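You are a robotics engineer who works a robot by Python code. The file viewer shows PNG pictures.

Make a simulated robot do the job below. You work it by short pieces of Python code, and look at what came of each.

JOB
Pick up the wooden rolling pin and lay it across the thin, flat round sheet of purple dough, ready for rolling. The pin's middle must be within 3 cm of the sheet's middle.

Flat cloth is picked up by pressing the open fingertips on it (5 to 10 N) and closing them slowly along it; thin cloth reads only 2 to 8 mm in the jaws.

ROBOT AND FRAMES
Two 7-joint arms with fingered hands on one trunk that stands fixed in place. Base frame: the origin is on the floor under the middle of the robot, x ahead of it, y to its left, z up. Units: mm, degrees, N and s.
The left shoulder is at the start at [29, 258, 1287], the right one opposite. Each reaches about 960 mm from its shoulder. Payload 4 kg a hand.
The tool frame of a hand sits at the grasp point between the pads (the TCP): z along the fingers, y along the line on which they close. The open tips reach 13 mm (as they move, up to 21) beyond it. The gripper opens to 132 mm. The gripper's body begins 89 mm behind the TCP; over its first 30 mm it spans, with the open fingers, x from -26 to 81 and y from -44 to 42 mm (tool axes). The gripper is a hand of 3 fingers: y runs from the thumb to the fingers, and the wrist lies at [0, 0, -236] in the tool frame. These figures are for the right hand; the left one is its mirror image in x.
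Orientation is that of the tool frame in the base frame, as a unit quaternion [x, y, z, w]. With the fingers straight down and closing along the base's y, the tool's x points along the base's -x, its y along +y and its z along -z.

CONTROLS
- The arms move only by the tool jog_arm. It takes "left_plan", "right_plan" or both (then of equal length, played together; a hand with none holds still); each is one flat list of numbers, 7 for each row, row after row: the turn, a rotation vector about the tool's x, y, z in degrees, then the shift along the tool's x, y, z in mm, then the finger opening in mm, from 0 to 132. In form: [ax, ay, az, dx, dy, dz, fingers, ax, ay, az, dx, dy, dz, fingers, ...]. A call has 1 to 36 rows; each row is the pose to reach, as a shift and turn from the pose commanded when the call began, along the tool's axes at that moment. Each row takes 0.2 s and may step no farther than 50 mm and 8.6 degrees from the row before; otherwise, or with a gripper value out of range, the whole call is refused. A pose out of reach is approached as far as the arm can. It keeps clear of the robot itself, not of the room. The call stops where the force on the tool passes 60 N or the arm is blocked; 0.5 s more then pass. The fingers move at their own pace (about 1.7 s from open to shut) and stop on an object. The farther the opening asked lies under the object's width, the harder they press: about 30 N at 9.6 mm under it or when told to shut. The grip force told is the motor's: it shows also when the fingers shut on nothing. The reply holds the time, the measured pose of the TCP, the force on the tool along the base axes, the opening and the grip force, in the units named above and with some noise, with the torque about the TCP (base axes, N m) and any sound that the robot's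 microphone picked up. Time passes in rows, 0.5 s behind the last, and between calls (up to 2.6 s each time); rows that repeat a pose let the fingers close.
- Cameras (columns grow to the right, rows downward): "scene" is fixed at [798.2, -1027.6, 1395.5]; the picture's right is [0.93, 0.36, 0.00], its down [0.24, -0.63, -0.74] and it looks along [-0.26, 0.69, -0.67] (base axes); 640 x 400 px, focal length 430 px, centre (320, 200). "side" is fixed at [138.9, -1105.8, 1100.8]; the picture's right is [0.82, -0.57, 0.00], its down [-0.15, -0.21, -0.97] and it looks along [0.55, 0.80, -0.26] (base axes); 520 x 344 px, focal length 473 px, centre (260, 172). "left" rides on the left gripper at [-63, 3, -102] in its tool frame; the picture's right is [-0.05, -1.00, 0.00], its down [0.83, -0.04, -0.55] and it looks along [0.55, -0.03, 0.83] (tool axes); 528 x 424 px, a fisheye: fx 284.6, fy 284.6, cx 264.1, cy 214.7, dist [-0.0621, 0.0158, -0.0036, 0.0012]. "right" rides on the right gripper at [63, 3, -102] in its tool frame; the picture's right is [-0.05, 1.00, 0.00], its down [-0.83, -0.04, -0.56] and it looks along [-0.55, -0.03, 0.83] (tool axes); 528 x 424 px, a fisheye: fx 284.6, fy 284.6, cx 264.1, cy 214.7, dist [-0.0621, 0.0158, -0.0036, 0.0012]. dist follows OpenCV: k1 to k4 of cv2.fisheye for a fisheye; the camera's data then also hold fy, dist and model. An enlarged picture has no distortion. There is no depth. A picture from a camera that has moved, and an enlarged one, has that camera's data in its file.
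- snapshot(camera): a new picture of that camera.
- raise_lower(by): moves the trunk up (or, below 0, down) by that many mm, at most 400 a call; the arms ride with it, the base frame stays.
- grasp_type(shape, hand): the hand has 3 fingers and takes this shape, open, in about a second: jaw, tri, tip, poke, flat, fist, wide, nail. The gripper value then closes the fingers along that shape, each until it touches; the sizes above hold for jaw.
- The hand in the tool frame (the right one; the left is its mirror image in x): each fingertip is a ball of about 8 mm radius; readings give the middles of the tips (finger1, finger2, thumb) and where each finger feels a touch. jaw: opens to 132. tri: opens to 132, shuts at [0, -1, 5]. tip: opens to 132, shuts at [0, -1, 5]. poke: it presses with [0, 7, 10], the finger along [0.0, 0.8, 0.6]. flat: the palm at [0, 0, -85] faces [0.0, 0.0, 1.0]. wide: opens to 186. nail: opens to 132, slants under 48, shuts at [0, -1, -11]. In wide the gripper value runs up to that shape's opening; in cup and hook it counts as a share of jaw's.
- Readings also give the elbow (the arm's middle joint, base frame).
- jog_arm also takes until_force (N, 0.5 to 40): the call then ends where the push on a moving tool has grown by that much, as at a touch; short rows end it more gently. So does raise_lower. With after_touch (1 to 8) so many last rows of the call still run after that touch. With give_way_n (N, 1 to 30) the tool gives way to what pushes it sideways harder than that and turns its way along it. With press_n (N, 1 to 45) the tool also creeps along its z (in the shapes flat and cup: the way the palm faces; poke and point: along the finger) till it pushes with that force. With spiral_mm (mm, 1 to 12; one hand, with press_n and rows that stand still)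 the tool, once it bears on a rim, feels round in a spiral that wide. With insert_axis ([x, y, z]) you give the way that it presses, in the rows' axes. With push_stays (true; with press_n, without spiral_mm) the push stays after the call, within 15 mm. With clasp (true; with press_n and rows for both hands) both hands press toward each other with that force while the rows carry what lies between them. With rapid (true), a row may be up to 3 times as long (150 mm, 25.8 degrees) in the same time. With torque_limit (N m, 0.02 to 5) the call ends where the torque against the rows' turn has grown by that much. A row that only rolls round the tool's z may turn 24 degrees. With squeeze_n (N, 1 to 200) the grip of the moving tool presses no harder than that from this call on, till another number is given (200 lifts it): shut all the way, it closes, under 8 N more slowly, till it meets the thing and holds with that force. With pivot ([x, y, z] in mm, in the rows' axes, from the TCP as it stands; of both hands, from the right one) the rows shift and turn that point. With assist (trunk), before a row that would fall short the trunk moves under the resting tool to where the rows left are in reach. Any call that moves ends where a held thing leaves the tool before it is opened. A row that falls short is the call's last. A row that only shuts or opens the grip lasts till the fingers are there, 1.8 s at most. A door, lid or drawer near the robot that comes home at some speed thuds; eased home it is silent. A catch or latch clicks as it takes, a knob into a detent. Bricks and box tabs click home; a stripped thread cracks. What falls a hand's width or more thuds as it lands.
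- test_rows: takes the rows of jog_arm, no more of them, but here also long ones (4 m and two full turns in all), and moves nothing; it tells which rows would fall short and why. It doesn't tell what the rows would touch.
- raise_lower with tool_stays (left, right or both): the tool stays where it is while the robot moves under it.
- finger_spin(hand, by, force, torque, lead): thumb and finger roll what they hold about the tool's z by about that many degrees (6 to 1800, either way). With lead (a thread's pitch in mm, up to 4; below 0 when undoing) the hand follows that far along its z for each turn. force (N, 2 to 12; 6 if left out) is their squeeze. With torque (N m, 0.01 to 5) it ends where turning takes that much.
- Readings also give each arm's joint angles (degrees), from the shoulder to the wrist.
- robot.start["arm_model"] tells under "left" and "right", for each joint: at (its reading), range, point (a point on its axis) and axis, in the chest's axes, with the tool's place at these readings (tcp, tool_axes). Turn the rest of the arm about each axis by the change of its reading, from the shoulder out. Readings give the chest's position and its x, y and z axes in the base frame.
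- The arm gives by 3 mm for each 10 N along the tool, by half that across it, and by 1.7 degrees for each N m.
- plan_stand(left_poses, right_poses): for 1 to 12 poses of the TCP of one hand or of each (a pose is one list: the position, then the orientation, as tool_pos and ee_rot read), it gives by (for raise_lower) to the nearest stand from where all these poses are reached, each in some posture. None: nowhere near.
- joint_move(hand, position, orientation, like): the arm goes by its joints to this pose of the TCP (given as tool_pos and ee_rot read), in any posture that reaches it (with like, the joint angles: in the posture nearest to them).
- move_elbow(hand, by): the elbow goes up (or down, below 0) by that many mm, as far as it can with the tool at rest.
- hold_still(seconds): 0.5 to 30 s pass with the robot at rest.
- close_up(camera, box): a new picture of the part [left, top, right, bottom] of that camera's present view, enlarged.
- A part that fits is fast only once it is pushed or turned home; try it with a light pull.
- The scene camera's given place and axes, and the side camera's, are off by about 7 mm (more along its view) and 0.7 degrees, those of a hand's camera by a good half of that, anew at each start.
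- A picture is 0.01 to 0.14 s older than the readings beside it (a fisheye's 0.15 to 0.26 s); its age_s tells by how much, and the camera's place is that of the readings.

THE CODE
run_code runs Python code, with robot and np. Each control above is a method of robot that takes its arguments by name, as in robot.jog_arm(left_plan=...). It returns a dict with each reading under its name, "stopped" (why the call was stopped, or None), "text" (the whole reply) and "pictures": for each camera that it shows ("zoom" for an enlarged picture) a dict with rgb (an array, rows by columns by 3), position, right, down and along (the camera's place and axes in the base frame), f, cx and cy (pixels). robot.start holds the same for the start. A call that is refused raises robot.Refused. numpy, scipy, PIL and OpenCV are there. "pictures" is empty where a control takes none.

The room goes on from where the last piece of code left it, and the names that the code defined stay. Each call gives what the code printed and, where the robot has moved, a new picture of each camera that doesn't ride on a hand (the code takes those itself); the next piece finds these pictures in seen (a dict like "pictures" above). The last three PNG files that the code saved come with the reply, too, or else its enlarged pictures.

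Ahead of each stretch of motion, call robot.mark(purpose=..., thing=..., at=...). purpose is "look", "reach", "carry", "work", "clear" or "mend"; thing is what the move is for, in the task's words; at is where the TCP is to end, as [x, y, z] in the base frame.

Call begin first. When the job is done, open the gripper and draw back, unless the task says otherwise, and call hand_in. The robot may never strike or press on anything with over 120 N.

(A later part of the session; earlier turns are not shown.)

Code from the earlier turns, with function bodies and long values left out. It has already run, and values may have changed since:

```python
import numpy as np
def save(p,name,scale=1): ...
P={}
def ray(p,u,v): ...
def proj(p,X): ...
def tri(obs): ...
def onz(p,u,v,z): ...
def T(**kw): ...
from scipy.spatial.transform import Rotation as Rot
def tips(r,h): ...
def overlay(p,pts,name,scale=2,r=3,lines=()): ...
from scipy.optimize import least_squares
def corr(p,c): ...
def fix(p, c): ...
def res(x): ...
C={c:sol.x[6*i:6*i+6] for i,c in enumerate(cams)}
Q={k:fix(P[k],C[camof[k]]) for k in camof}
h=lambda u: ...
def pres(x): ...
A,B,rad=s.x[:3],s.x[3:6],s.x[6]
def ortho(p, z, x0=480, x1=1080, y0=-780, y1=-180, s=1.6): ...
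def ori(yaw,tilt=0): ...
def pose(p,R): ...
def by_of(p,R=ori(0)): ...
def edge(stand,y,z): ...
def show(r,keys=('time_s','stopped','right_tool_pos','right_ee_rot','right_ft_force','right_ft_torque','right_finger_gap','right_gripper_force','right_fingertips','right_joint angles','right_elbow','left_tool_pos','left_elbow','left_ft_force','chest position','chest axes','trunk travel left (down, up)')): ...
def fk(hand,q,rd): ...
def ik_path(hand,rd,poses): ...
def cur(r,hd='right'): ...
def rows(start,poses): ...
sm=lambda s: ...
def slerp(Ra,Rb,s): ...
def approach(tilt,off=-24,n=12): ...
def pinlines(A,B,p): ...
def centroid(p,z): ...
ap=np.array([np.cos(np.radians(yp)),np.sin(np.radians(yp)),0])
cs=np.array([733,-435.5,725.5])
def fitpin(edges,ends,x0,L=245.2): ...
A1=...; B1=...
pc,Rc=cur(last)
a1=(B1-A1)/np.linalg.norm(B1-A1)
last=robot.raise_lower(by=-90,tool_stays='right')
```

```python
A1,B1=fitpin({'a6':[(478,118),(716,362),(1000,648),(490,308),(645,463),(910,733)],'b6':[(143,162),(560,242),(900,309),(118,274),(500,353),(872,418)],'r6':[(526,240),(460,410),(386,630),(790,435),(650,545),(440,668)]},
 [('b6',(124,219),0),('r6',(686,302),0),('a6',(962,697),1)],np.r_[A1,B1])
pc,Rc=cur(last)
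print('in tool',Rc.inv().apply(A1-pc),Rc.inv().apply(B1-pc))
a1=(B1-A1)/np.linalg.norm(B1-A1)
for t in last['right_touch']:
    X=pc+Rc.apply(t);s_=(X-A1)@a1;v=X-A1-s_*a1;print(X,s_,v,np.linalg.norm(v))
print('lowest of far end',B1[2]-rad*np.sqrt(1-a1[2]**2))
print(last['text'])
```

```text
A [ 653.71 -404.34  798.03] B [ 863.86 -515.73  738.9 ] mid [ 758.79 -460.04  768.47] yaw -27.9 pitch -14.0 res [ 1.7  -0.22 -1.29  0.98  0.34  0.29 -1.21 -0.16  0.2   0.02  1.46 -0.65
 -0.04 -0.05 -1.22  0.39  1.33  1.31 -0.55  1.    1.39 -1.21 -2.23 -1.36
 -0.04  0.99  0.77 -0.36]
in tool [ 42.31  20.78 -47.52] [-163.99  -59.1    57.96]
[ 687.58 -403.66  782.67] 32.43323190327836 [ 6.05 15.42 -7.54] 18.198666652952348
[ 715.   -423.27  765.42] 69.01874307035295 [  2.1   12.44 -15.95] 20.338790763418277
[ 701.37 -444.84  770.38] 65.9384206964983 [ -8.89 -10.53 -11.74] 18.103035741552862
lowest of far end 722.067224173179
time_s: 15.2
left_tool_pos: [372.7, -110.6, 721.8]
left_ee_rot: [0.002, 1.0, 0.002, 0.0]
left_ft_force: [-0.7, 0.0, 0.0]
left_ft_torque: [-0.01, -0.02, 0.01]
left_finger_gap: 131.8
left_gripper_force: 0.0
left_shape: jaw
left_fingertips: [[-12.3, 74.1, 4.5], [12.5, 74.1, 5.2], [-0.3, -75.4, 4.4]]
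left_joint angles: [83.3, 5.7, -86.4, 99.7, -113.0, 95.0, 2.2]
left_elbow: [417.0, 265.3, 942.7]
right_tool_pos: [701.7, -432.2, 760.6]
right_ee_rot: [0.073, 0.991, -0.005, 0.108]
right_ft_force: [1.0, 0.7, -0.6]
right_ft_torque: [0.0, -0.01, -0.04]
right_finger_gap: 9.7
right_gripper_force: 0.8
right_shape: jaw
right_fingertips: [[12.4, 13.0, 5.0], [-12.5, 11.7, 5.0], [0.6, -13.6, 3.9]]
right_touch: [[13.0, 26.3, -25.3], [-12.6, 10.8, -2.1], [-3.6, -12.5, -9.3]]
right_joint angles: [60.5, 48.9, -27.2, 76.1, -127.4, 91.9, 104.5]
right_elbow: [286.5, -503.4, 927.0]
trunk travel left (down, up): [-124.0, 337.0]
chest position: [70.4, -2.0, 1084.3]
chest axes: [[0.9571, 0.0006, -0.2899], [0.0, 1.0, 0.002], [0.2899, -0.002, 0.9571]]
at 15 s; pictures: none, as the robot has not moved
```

```python
p0,Ra=cur(last)
d=(B1-cs)[:2];ym=np.degrees(np.arctan2(d[1],d[0]));am=np.r_[d/np.linalg.norm(d),0];print(ym,np.linalg.norm(d))
Rm=ori(ym,3)
Pm=cs-31*am;Pm[2]=743
n=7
ps=[(p0+(Pm-p0)*sm(i/n),slerp(Ra,Rm,sm(i/n)),20) for i in range(1,n+1)]
ps+=[(Pm,Rm,g) for g in (23,26,29,32,35,38,41,45)]
print(Pm)
robot.mark(purpose='mend',thing='wooden rolling pin',at=[float(x) for x in Pm])
last=robot.jog_arm(right_plan=rows((p0,Ra),ps));show(last)
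print(tips(last,'right'))
def look(i,lines=None):
    P[f'r{i}']=robot.snapshot(camera='right')['pictures']['right'];Q[f'r{i}']=fix(P[f'r{i}'],C['right'])
    P[f'a{i}']=robot.close_up(camera='scene',box=[310,200,502,320])['pictures']['zoom'];Q[f'a{i}']=fix(P[f'a{i}'],C['scene'])
    P[f'b{i}']=robot.close_up(camera='side',box=[245,185,400,288])['pictures']['zoom'];Q[f'b{i}']=fix(P[f'b{i}'],C['side'])
    for k in (f'a{i}',f'b{i}',f'r{i}'): overlay(Q[k],[cs],k+'.png',lines=pinlines(*lines,Q[k]) if lines else ())
look(7)
```

```text
-31.511412878303442 153.49751259253262
[ 706.57 -419.3   743.  ]
time_s : 20.1
stopped : None
right_tool_pos : [707.6, -417.8, 742.5]
right_ee_rot : [0.266, 0.963, -0.008, 0.026]
right_ft_force : [0.1, -0.1, 0.2]
right_ft_torque : [-0.02, -0.01, 0.0]
right_finger_gap : 45.2
right_gripper_force : 0.0
right_fingertips : [[12.0, 30.3, 4.8], [-11.9, 30.2, 5.8], [0.0, -31.2, 3.5]]
right_joint angles : [66.5, 41.2, -28.9, 64.9, -132.6, 99.7, 123.6]
right_elbow : [325.1, -470.7, 925.2]
left_tool_pos : [373.6, -110.5, 722.1]
left_elbow : [415.9, 261.2, 941.5]
left_ft_force : [-0.2, 0.9, -0.7]
chest position : [70.6, -1.8, 1084.2]
chest axes : [[0.957, 0.0005, -0.2901], [0.0, 1.0, 0.0019], [0.2901, -0.0018, 0.957]]
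trunk travel left (down, up) : [-124.0, 337.0]
left_mean force : [-0.1, -0.19, -0.03]
right_mean force : [-0.18, -0.28, -0.29]
right joints allow a turn about the tool's z of : [60.0, -300.0]
left elbow to wall 76
[[ 713.09 -385.79  737.01]
 [ 733.57 -398.15  737.31]
 [ 691.75 -444.68  739.05]]
at 20 s; pictures: scene, side, a7.png, b7.png, r7.png
```

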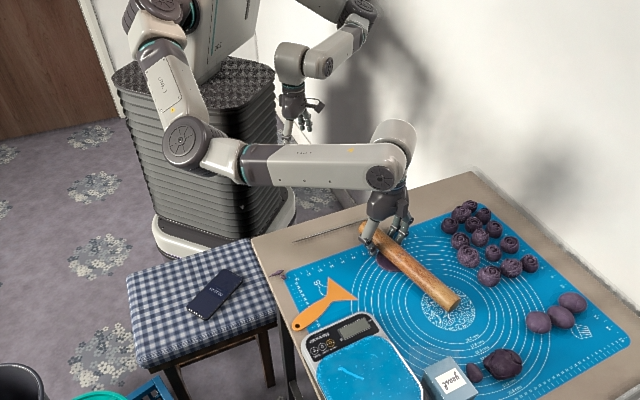

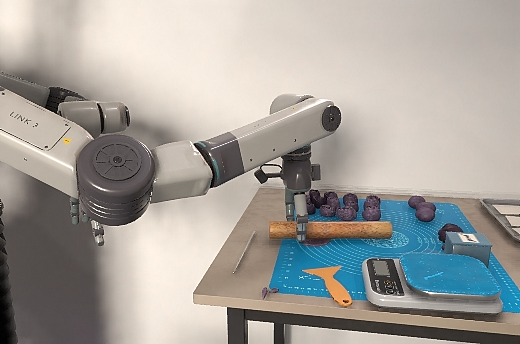

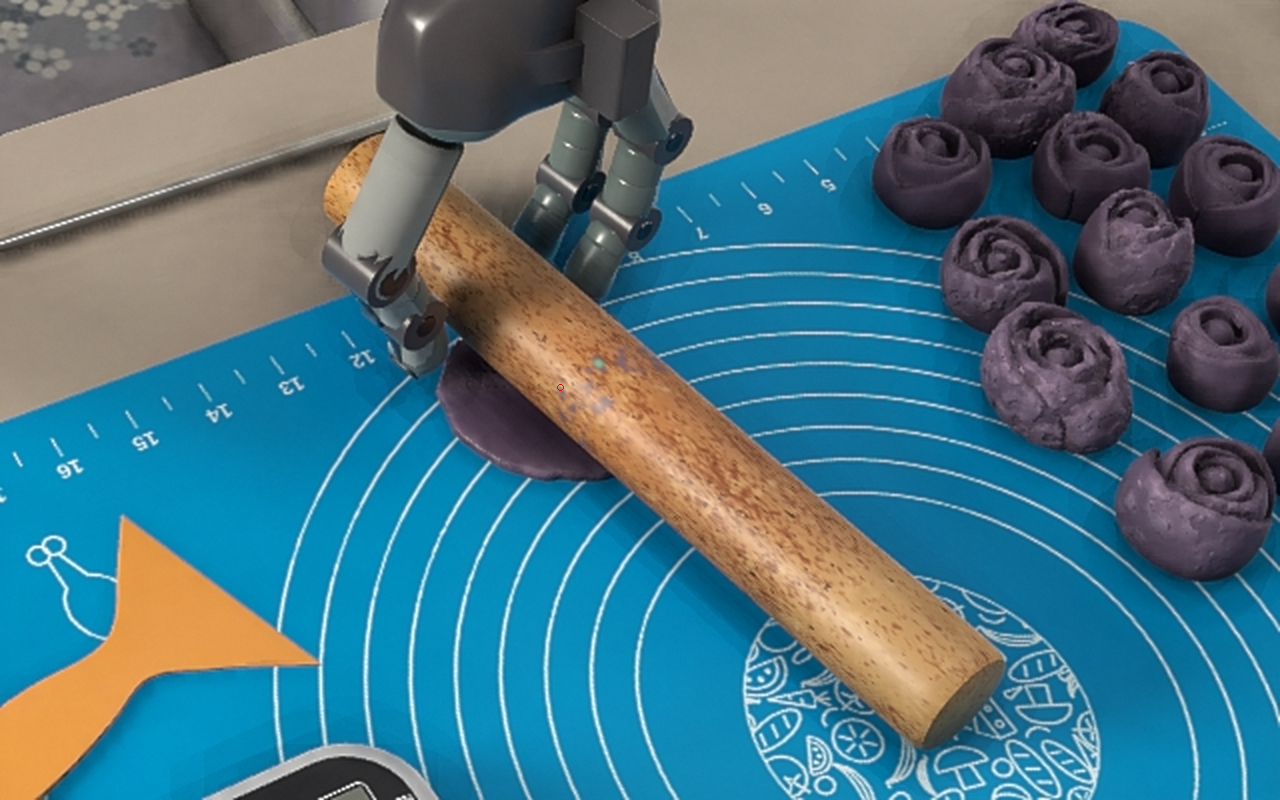

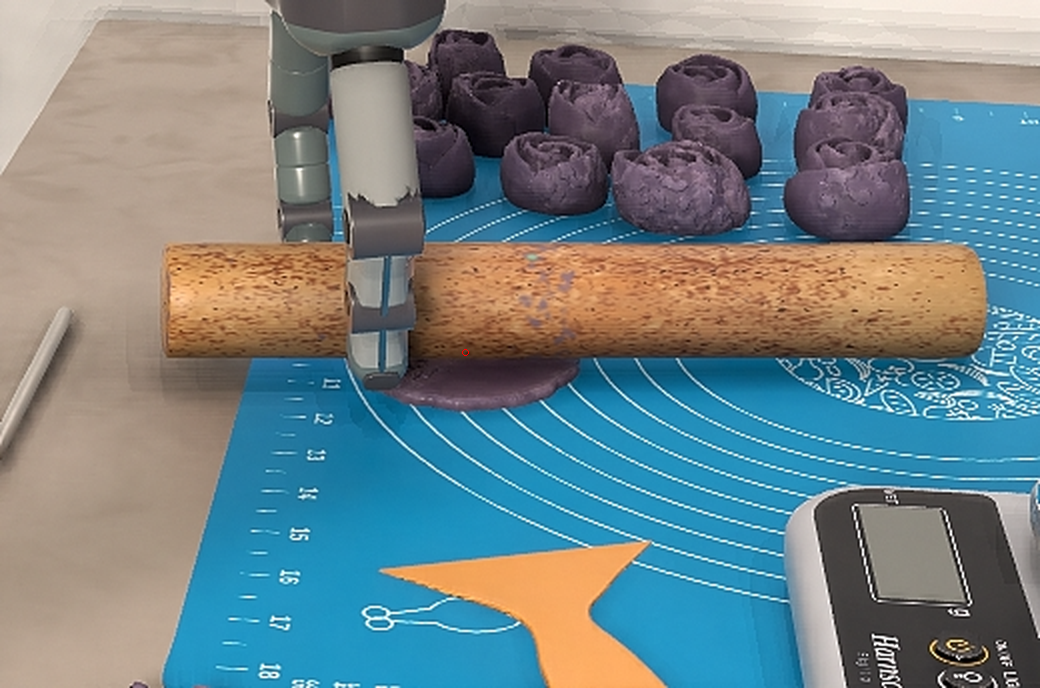

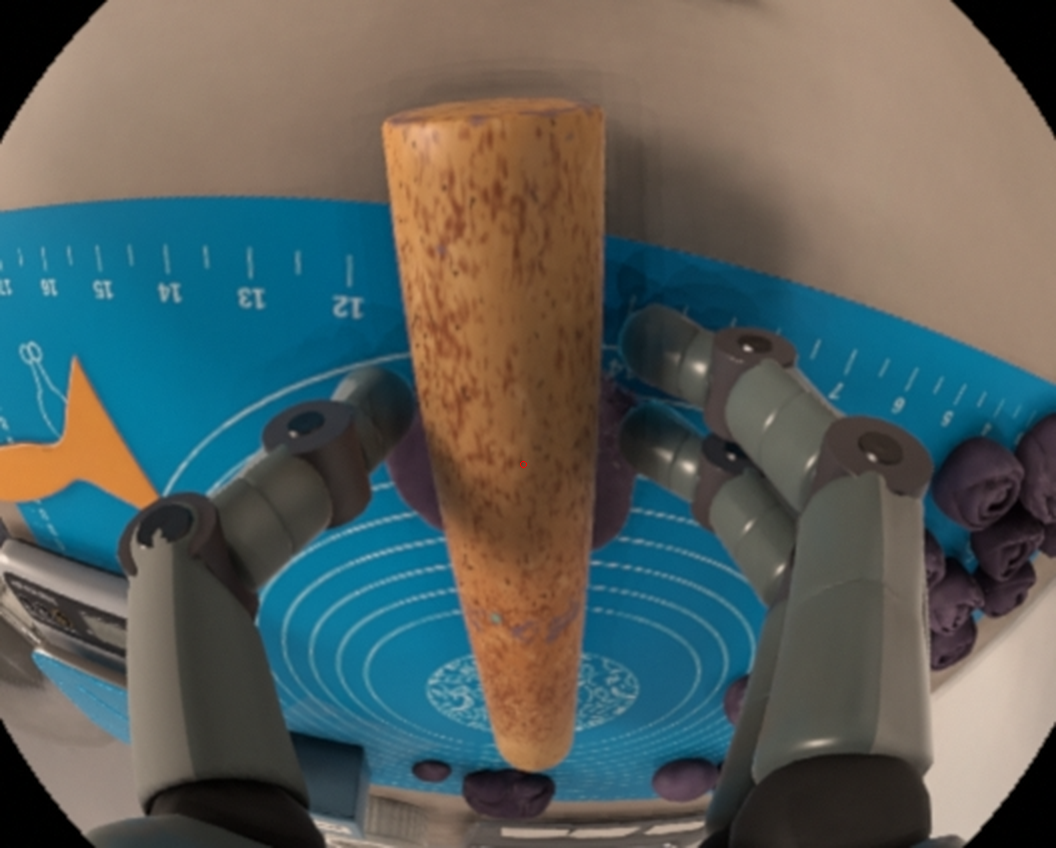

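```python
A2,B2=fitpin({'a7':[(452,184),(700,392),(1000,652),(332,219),(600,464),(915,745)],'b7':[(175,243),(600,243),(960,243),(175,357),(620,357),(960,357)],'r7':[(385,130),(412,350),(498,745),(605,118),(601,350),(573,740)]},
 [('b7',(165,300),0),('r7',(495,110),0),('a7',(966,704),1)],[650,-385,743,860,-513,743])
M2=(A2+B2)/2;print('off',M2-cs,np.linalg.norm((M2-cs)[:2]))
print('dot',tri([(Q['a7'],h(599),h(363)),(Q['b7'],h(532),h(257)),(Q['r7'],h(495),h(619))]))
for k in ('a7','b7','r7'): overlay(Q[k],np.vstack([[cs],tips(last,'right')]),k+'.png',lines=pinlines(A2,B2,Q[k]))
```

```text
A [ 655.23 -388.97  745.18] B [ 863.73 -517.93  739.49] mid [ 759.48 -453.45  742.34] yaw -31.7 pitch -1.3 res [-0.76  0.12 -0.7  -0.38  0.65  0.26 -0.29  0.01  0.27 -0.31 -0.38 -0.44
  0.06  0.37 -0.37  0.22  0.28  0.39  0.24  0.39  1.13 -0.36 -0.98  0.07
 -0.16 -0.11 -0.1   0.07]
off [ 26.48 -17.95  16.84] 31.989610607065543
dot (array([ 744.62, -451.98,  759.92]), [0.3, 1.0, 1.1])
at 20 s; pictures: a7.png, b7.png, r7.png
```

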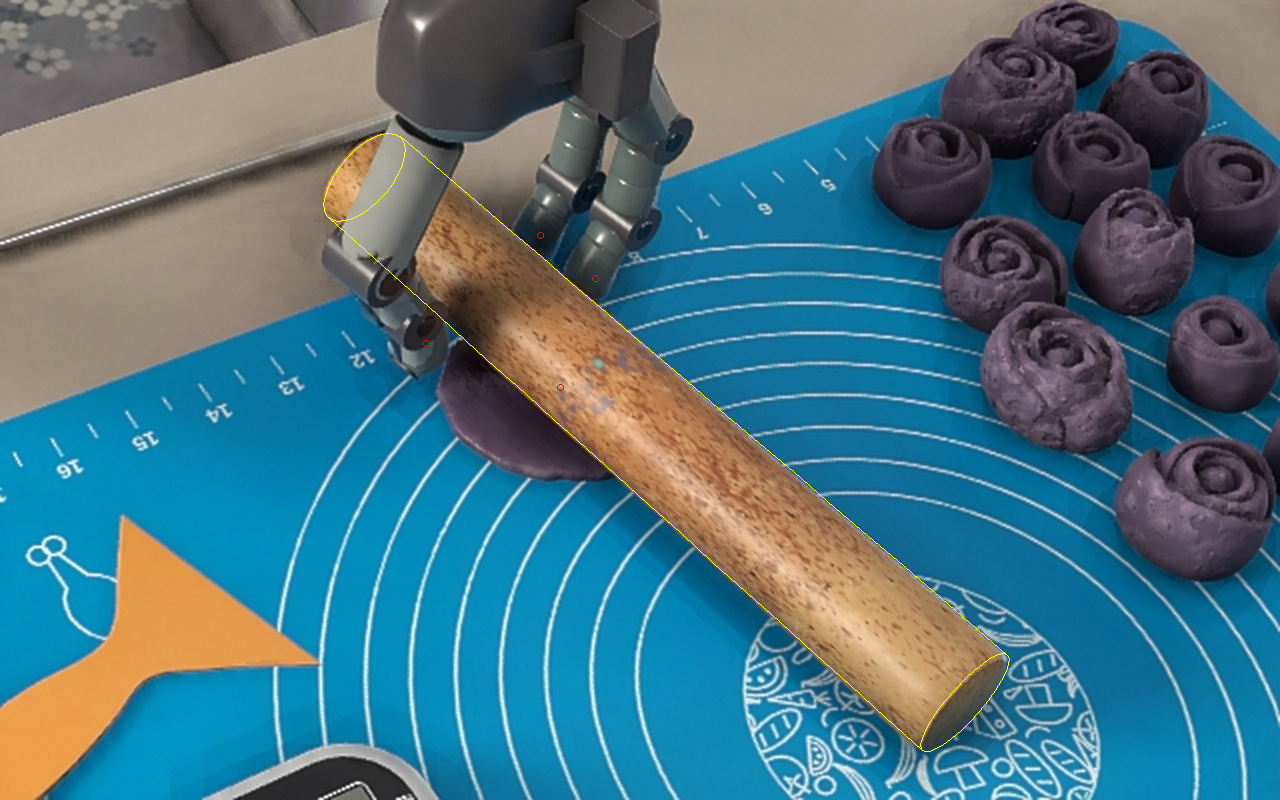

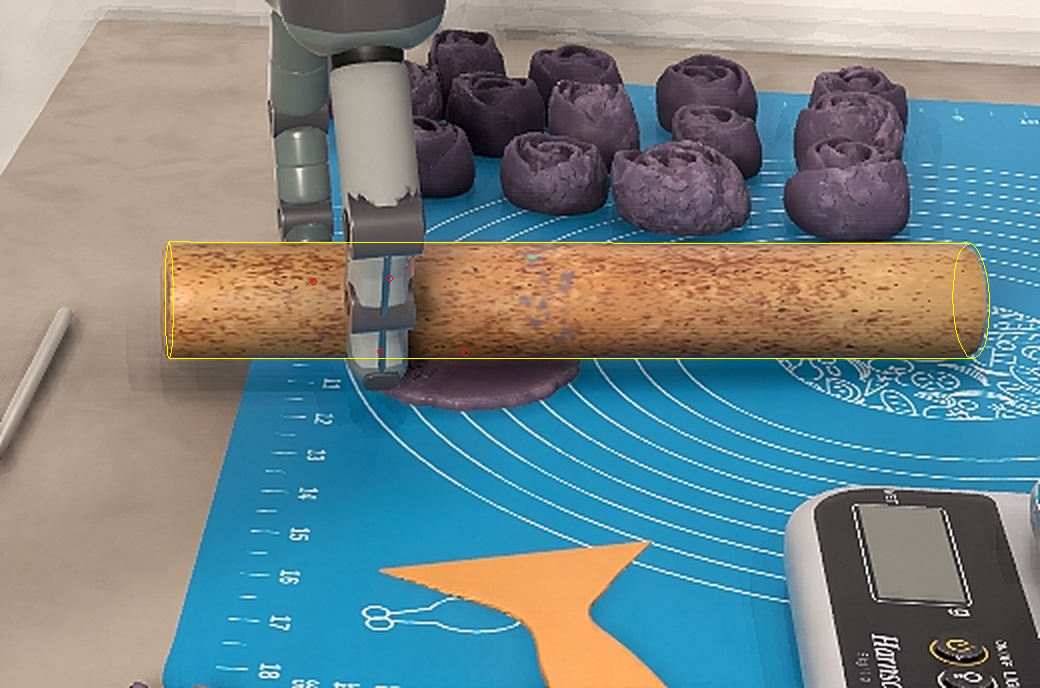

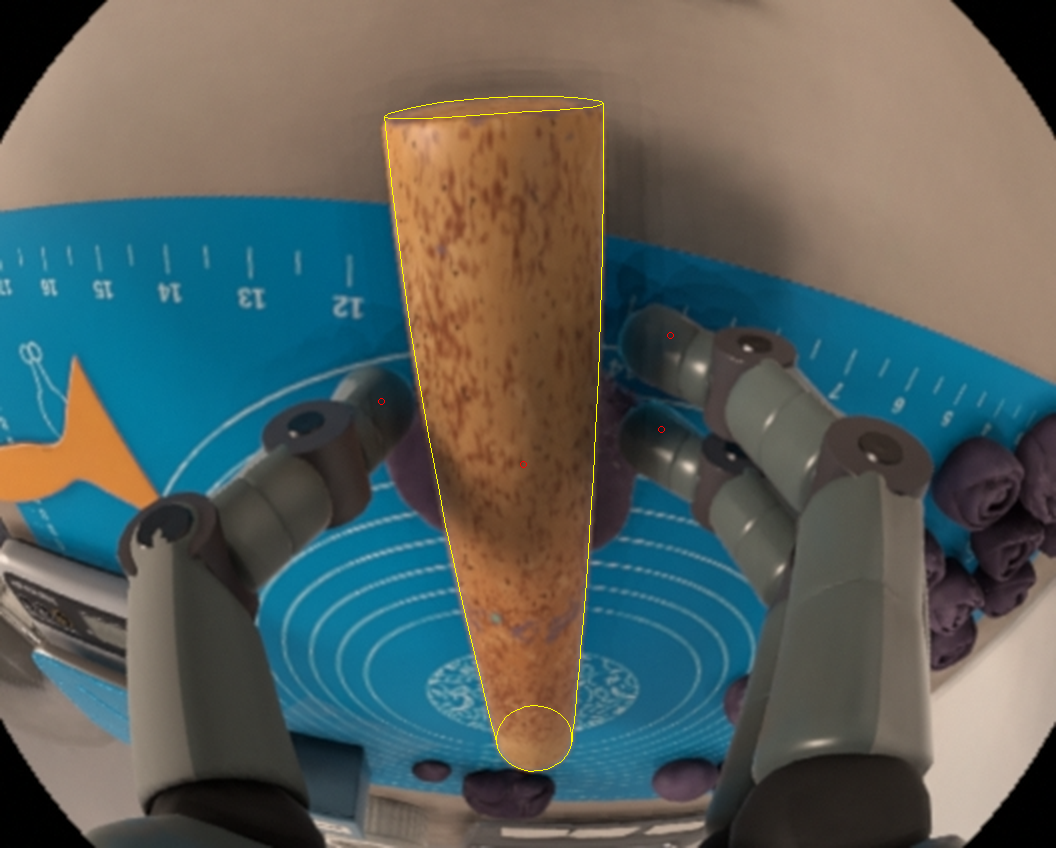

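```python
p0,Ra=cur(last)
a2=(B2-A2)/np.linalg.norm(B2-A2);y2=np.degrees(np.arctan2(a2[1],a2[0]));n2=np.array([-a2[1],a2[0],0])
M2=M2-0.7*a2
Rg2=ori(y2,1.3)*Rot.from_euler('x',-2.3,degrees=True)
G2=M2+np.array([0,0,-0.5])-Rg2.apply([0,-0.4,4.3])
print(G2,G2+Rg2.apply([[12,24,4.6],[-12,24,5.7],[0,-24,3.0]]))
n=6
ps=[(p0+(G2-p0)*sm(i/n),slerp(Ra,Rg2,sm(i/n)),51) for i in range(1,n+1)]
print(robot.test_rows(right_plan=rows((p0,Ra),ps))['text'])
robot.mark(purpose='mend',thing='wooden rolling pin',at=[float(x) for x in G2])
last=robot.jog_arm(right_plan=rows((p0,Ra),ps));show(last)
tp=tips(last,'right');print(tp,(tp-M2)@a2,(tp-M2)@n2,(tp-M2)@np.cross(a2,n2))
print('turn error',np.degrees((cur(last)[1]*Rg2.inv()).as_rotvec()))
look(8,(A2,B2))
```

```text
[ 758.92 -452.84  746.16] [[ 761.5  -426.02  742.26]
 [ 781.95 -438.62  741.71]
 [ 746.44 -473.18  742.2 ]]
every row is in reach
right fingertips at the last pose, as now bent (base frame): [[764.0, -423.0, 741.0], [784.0, -435.0, 742.0], [742.0, -481.0, 740.0]]
time_s : 21.7
stopped : None
right_tool_pos : [758.4, -454.6, 746.2]
right_ee_rot : [0.276, 0.961, 0.014, 0.014]
right_ft_force : [-0.1, -0.4, -0.6]
right_ft_torque : [0.02, 0.0, 0.03]
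right_finger_gap : 50.5
right_gripper_force : 0.1
right_fingertips : [[12.0, 33.1, 5.6], [-12.6, 33.5, 4.9], [-0.1, -34.6, 4.3]]
right_joint angles : [78.1, 34.9, -29.5, 41.6, -136.2, 95.0, 112.9]
right_elbow : [369.1, -439.8, 962.7]
left_tool_pos : [373.6, -110.5, 722.1]
left_elbow : [415.9, 261.2, 941.5]
left_ft_force : [-0.1, 1.6, 0.4]
chest position : [70.9, -1.8, 1084.2]
chest axes : [[0.9569, 0.0005, -0.2905], [0.0, 1.0, 0.0019], [0.2905, -0.0018, 0.9569]]
trunk travel left (down, up) : [-124.0, 337.0]
right joints allow a turn about the tool's z of : [60.0, -280.0]
left elbow to wall 76
[[ 765.97 -420.08  741.52]
 [ 787.   -432.81  742.71]
 [ 740.29 -483.89  740.71]] [-11.31  13.24   0.43] [ 31.79  32.02 -35.97] [-1.1   0.66 -1.64]
turn error [-0.16  0.34 -0.34]
at 22 s; pictures: scene, side, a8.png, b8.png, r8.png
```

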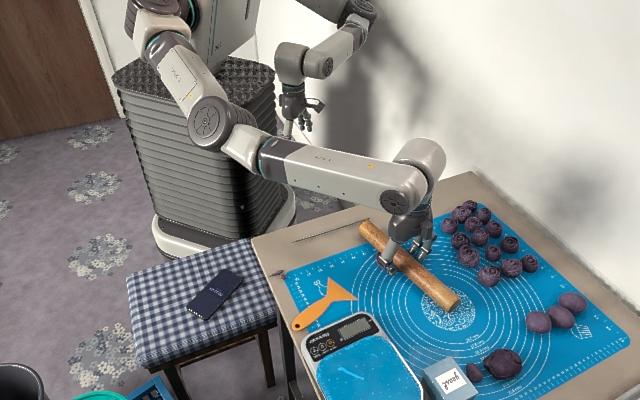

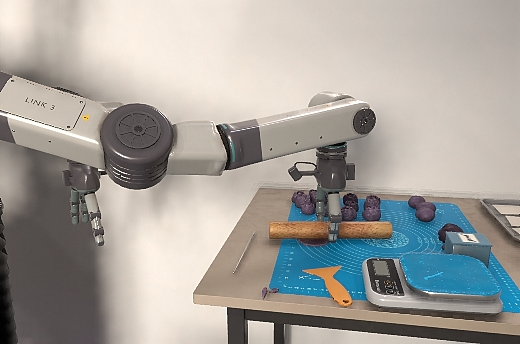

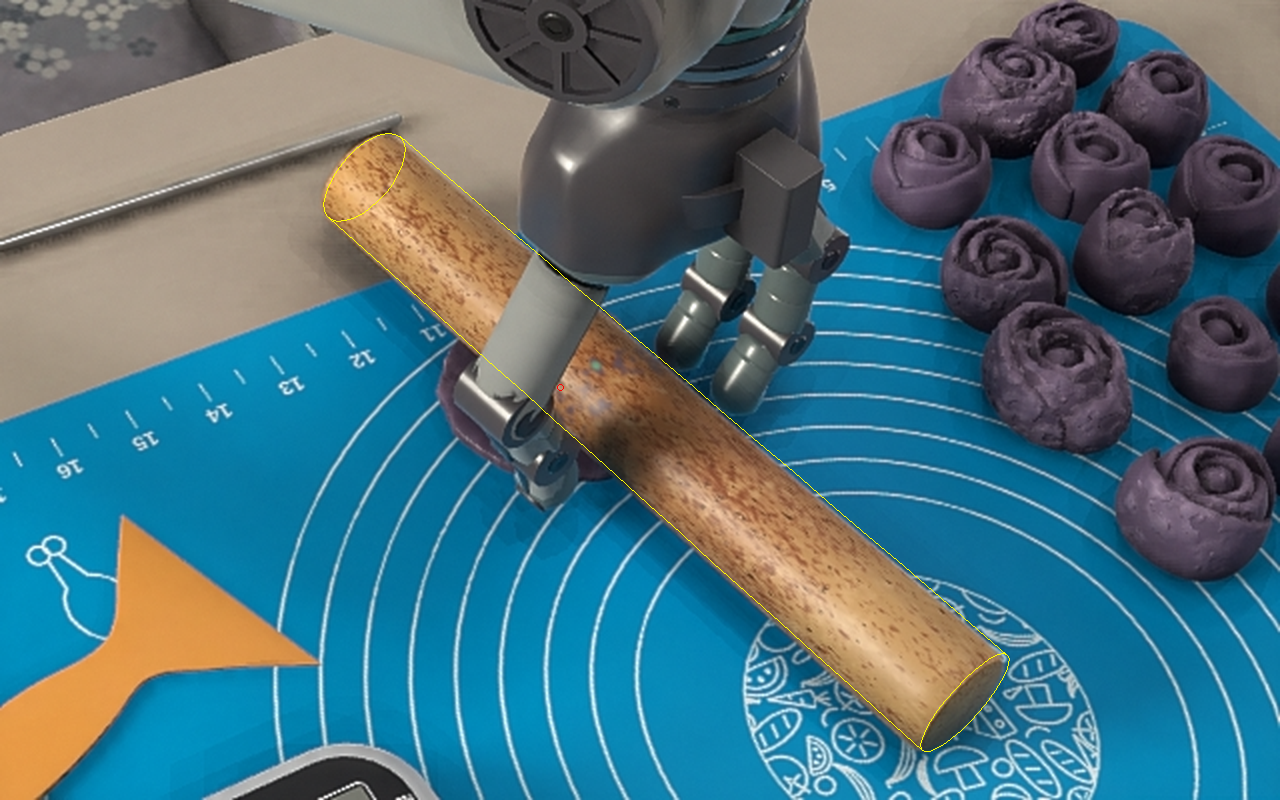

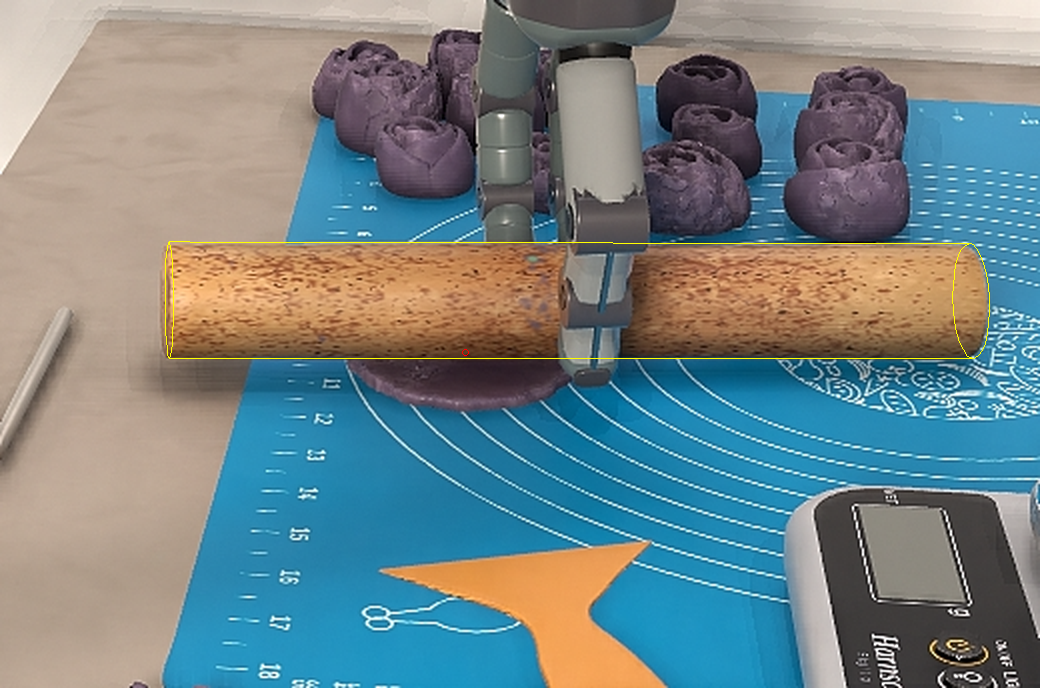

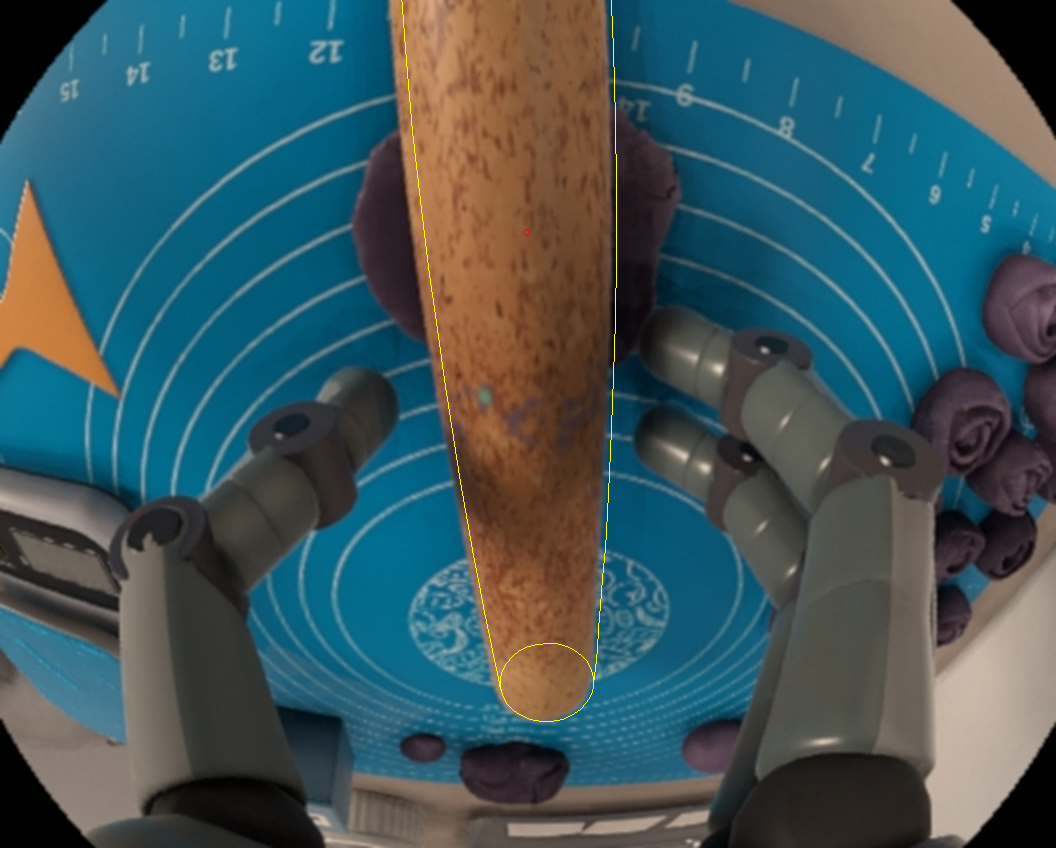

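```python
p0,Ra=cur(last)
robot.mark(purpose='mend',thing='wooden rolling pin',at=[float(x) for x in p0])
last=robot.jog_arm(right_plan=rows((p0,Ra),[(p0,Ra,22)]),squeeze_n=10);show(last)
tp=tips(last,'right');print(tp,(tp-M2)@a2,(tp-M2)@n2,(tp-M2)@np.cross(a2,n2))
look(9,(A2,B2))
```

```text
time_s : 22.8
stopped : None
right_tool_pos : [758.4, -454.7, 746.2]
right_ee_rot : [0.277, 0.961, 0.013, 0.016]
right_ft_force : [0.0, -0.3, 0.1]
right_ft_torque : [-0.01, -0.01, -0.01]
right_finger_gap : 34.0
right_gripper_force : 10.3
right_fingertips : [[12.4, 23.7, 5.0], [-11.4, 24.1, 4.1], [0.1, -24.0, 2.9]]
right_joint angles : [78.0, 35.0, -29.5, 41.7, -136.2, 95.0, 113.0]
right_elbow : [369.0, -440.3, 962.5]
left_tool_pos : [373.7, -110.5, 722.0]
left_elbow : [415.9, 261.2, 941.5]
left_ft_force : [-0.6, 0.2, -0.3]
chest position : [71.8, -1.3, 1084.7]
chest axes : [[0.9569, 0.0006, -0.2905], [0.0, 1.0, 0.0019], [0.2905, -0.0018, 0.9569]]
trunk travel left (down, up) : [-124.0, 337.0]
left_mean force : [0.02, 0.18, -0.11]
right_mean force : [0.08, 0.07, -0.06]
right_touch : [[10.4, 17.5, 4.9], [-11.4, 18.3, 5.4], [-0.2, -16.6, 4.3]]
right joints allow a turn about the tool's z of : [60.0, -280.0]
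left elbow to wall 76
[[ 760.7  -427.96  741.71]
 [ 781.01 -440.31  743.19]
 [ 745.67 -474.91  742.49]] [-11.66  12.08   0.24] [ 22.31  22.5  -25.51] [-0.91  1.11  0.14]
at 23 s; pictures: scene, side, a9.png, b9.png, r9.png
```

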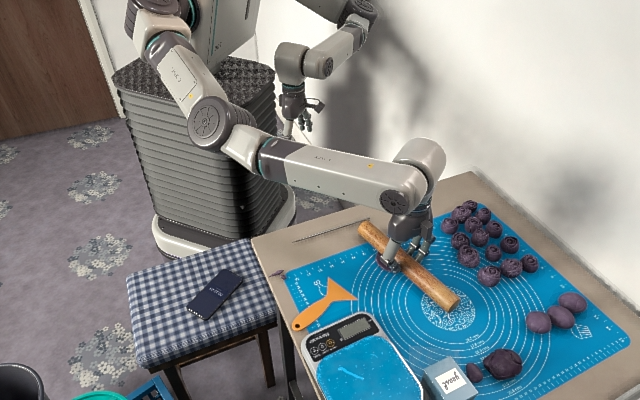

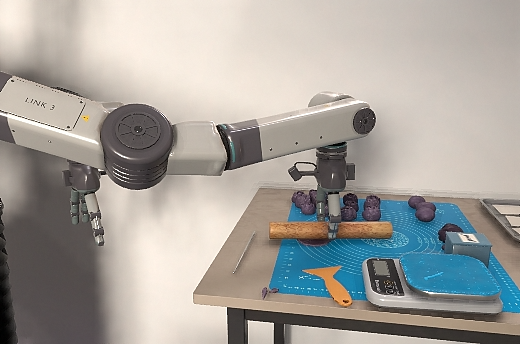

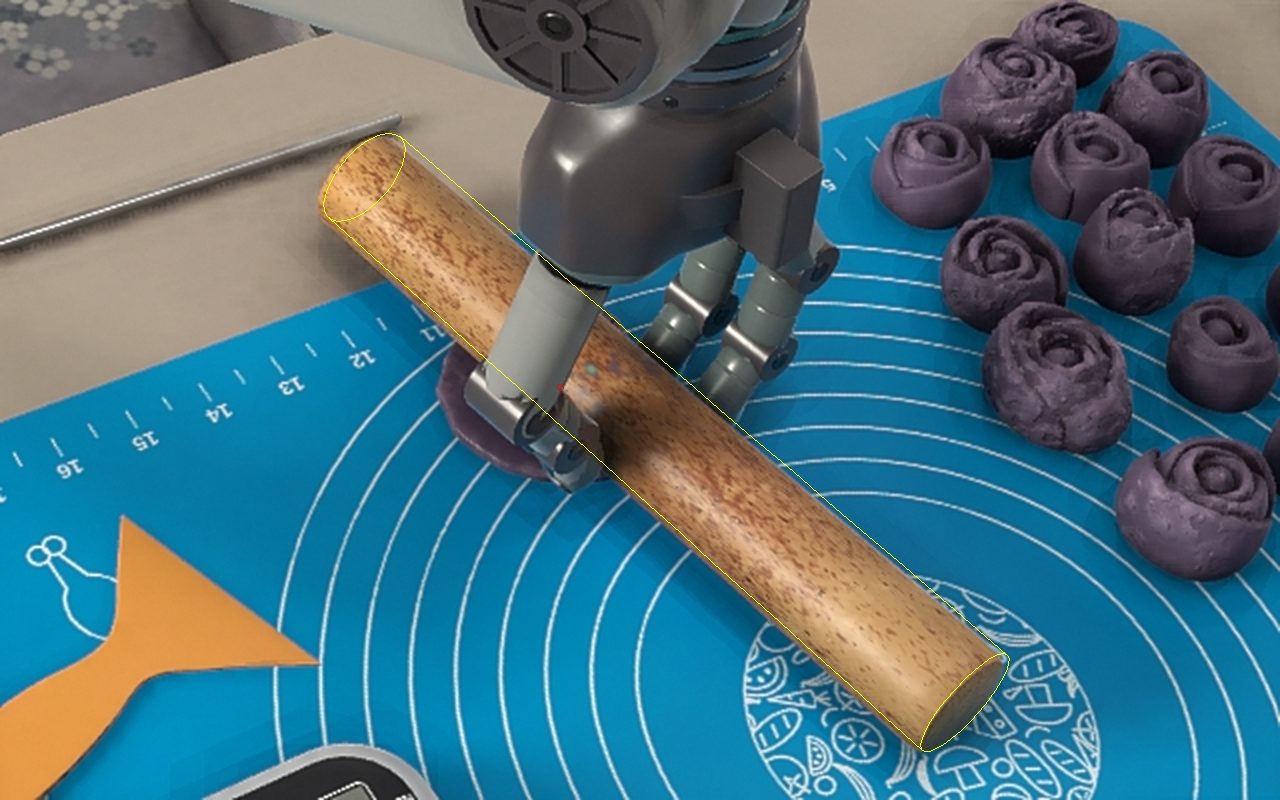

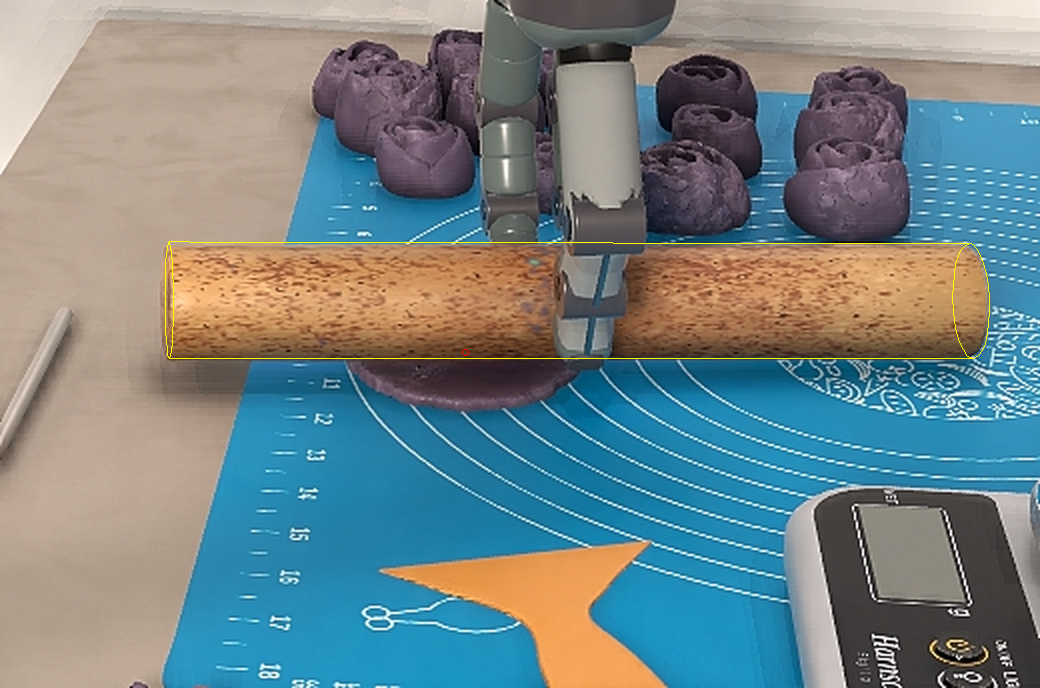

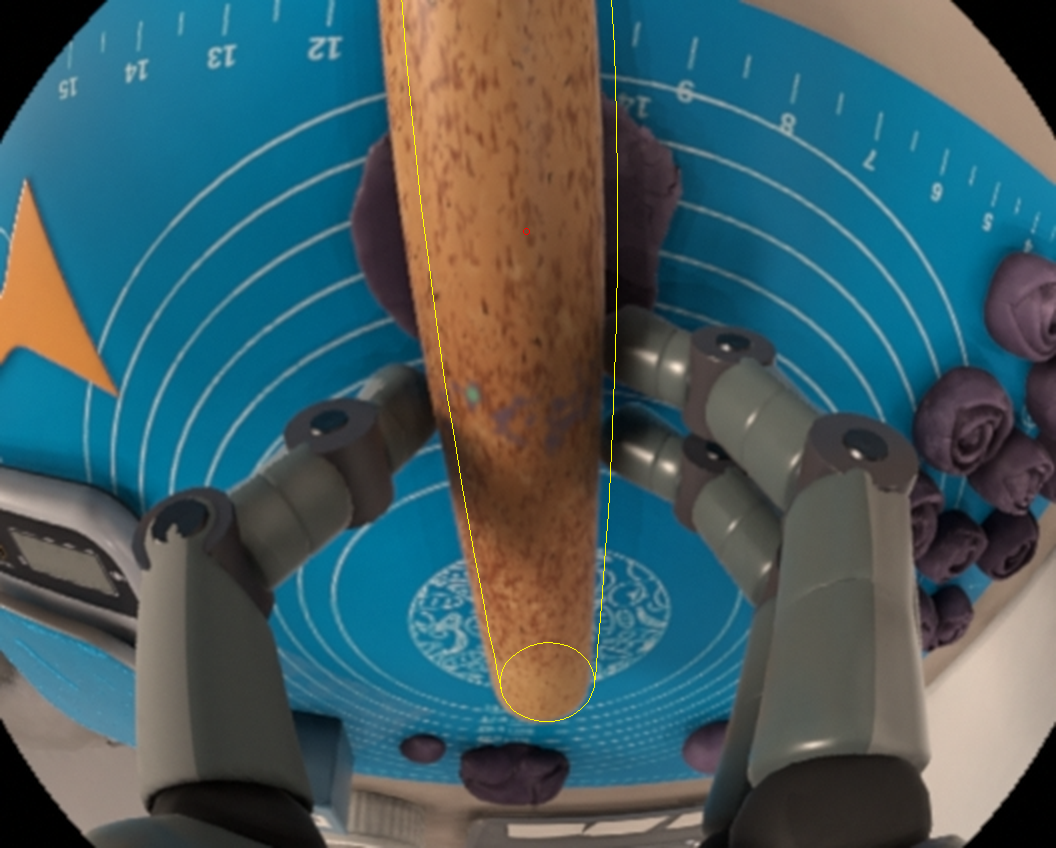

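```python
p0,Ra=cur(last)
Rf=ori(-8,2.6)*Rot.from_euler('x',-2.3,degrees=True)
Pf=cs+np.array([0,0,17.6])-Rf.apply([0.3,-0.2,4.3])
c1=p0+np.array([0,0,55]);c2=Pf+np.array([0,0,55])
ps=[];n=12
for i in range(1,n+1):
    s=sm(i/n);ps.append(((1-s)**3*p0+3*s*(1-s)**2*c1+3*s*s*(1-s)*c2+s**3*Pf,slerp(Ra,Rf,sm((s-.05)/.85)),22))
print(Pf)
robot.mark(purpose='carry',thing='wooden rolling pin',at=[float(x) for x in Pf])
last=robot.jog_arm(right_plan=rows((p0,Ra),ps));show(last)
print(tips(last,'right'),'turn error',np.degrees((cur(last)[1]*Rf.inv()).as_rotvec()))
Mf=cs+[0,0,17.35];look(10,(Mf-122.6*ap,Mf+122.6*ap))
```

```text
[ 733.11 -435.49  747.41]
time_s : 25.6
stopped : None
right_tool_pos : [732.3, -434.5, 746.9]
right_ee_rot : [0.07, 0.997, 0.02, 0.024]
right_ft_force : [-0.2, 0.5, -1.6]
right_ft_torque : [-0.01, -0.01, 0.02]
right_finger_gap : 33.0
right_gripper_force : 9.7
right_fingertips : [[11.8, 23.1, 4.5], [-11.4, 24.1, 4.1], [0.1, -24.0, 2.9]]
right_joint angles : [72.2, 40.0, -31.3, 54.2, -129.2, 96.5, 95.3]
right_elbow : [340.7, -464.7, 944.0]
left_tool_pos : [373.6, -110.5, 722.1]
left_elbow : [415.9, 261.2, 941.5]
left_ft_force : [-0.6, 0.2, 0.6]
chest position : [71.7, -1.4, 1084.8]
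chest axes : [[0.9569, 0.0006, -0.2904], [0.0, 1.0, 0.002], [0.2904, -0.0019, 0.9569]]
trunk travel left (down, up) : [-124.0, 337.0]
right_touch : [[10.4, 17.3, 4.9], [-12.3, 18.8, 5.1], [0.0, -16.4, 4.0]]
right joints allow a turn about the tool's z of : [80.0, -270.0]
left elbow to wall 76
[[ 724.06 -409.82  742.88]
 [ 747.12 -412.11  744.36]
 [ 729.02 -458.13  742.96]] turn error [ 0.18 -0.01 -0.08]
at 26 s; pictures: scene, side, a10.png, b10.png, r10.png
```

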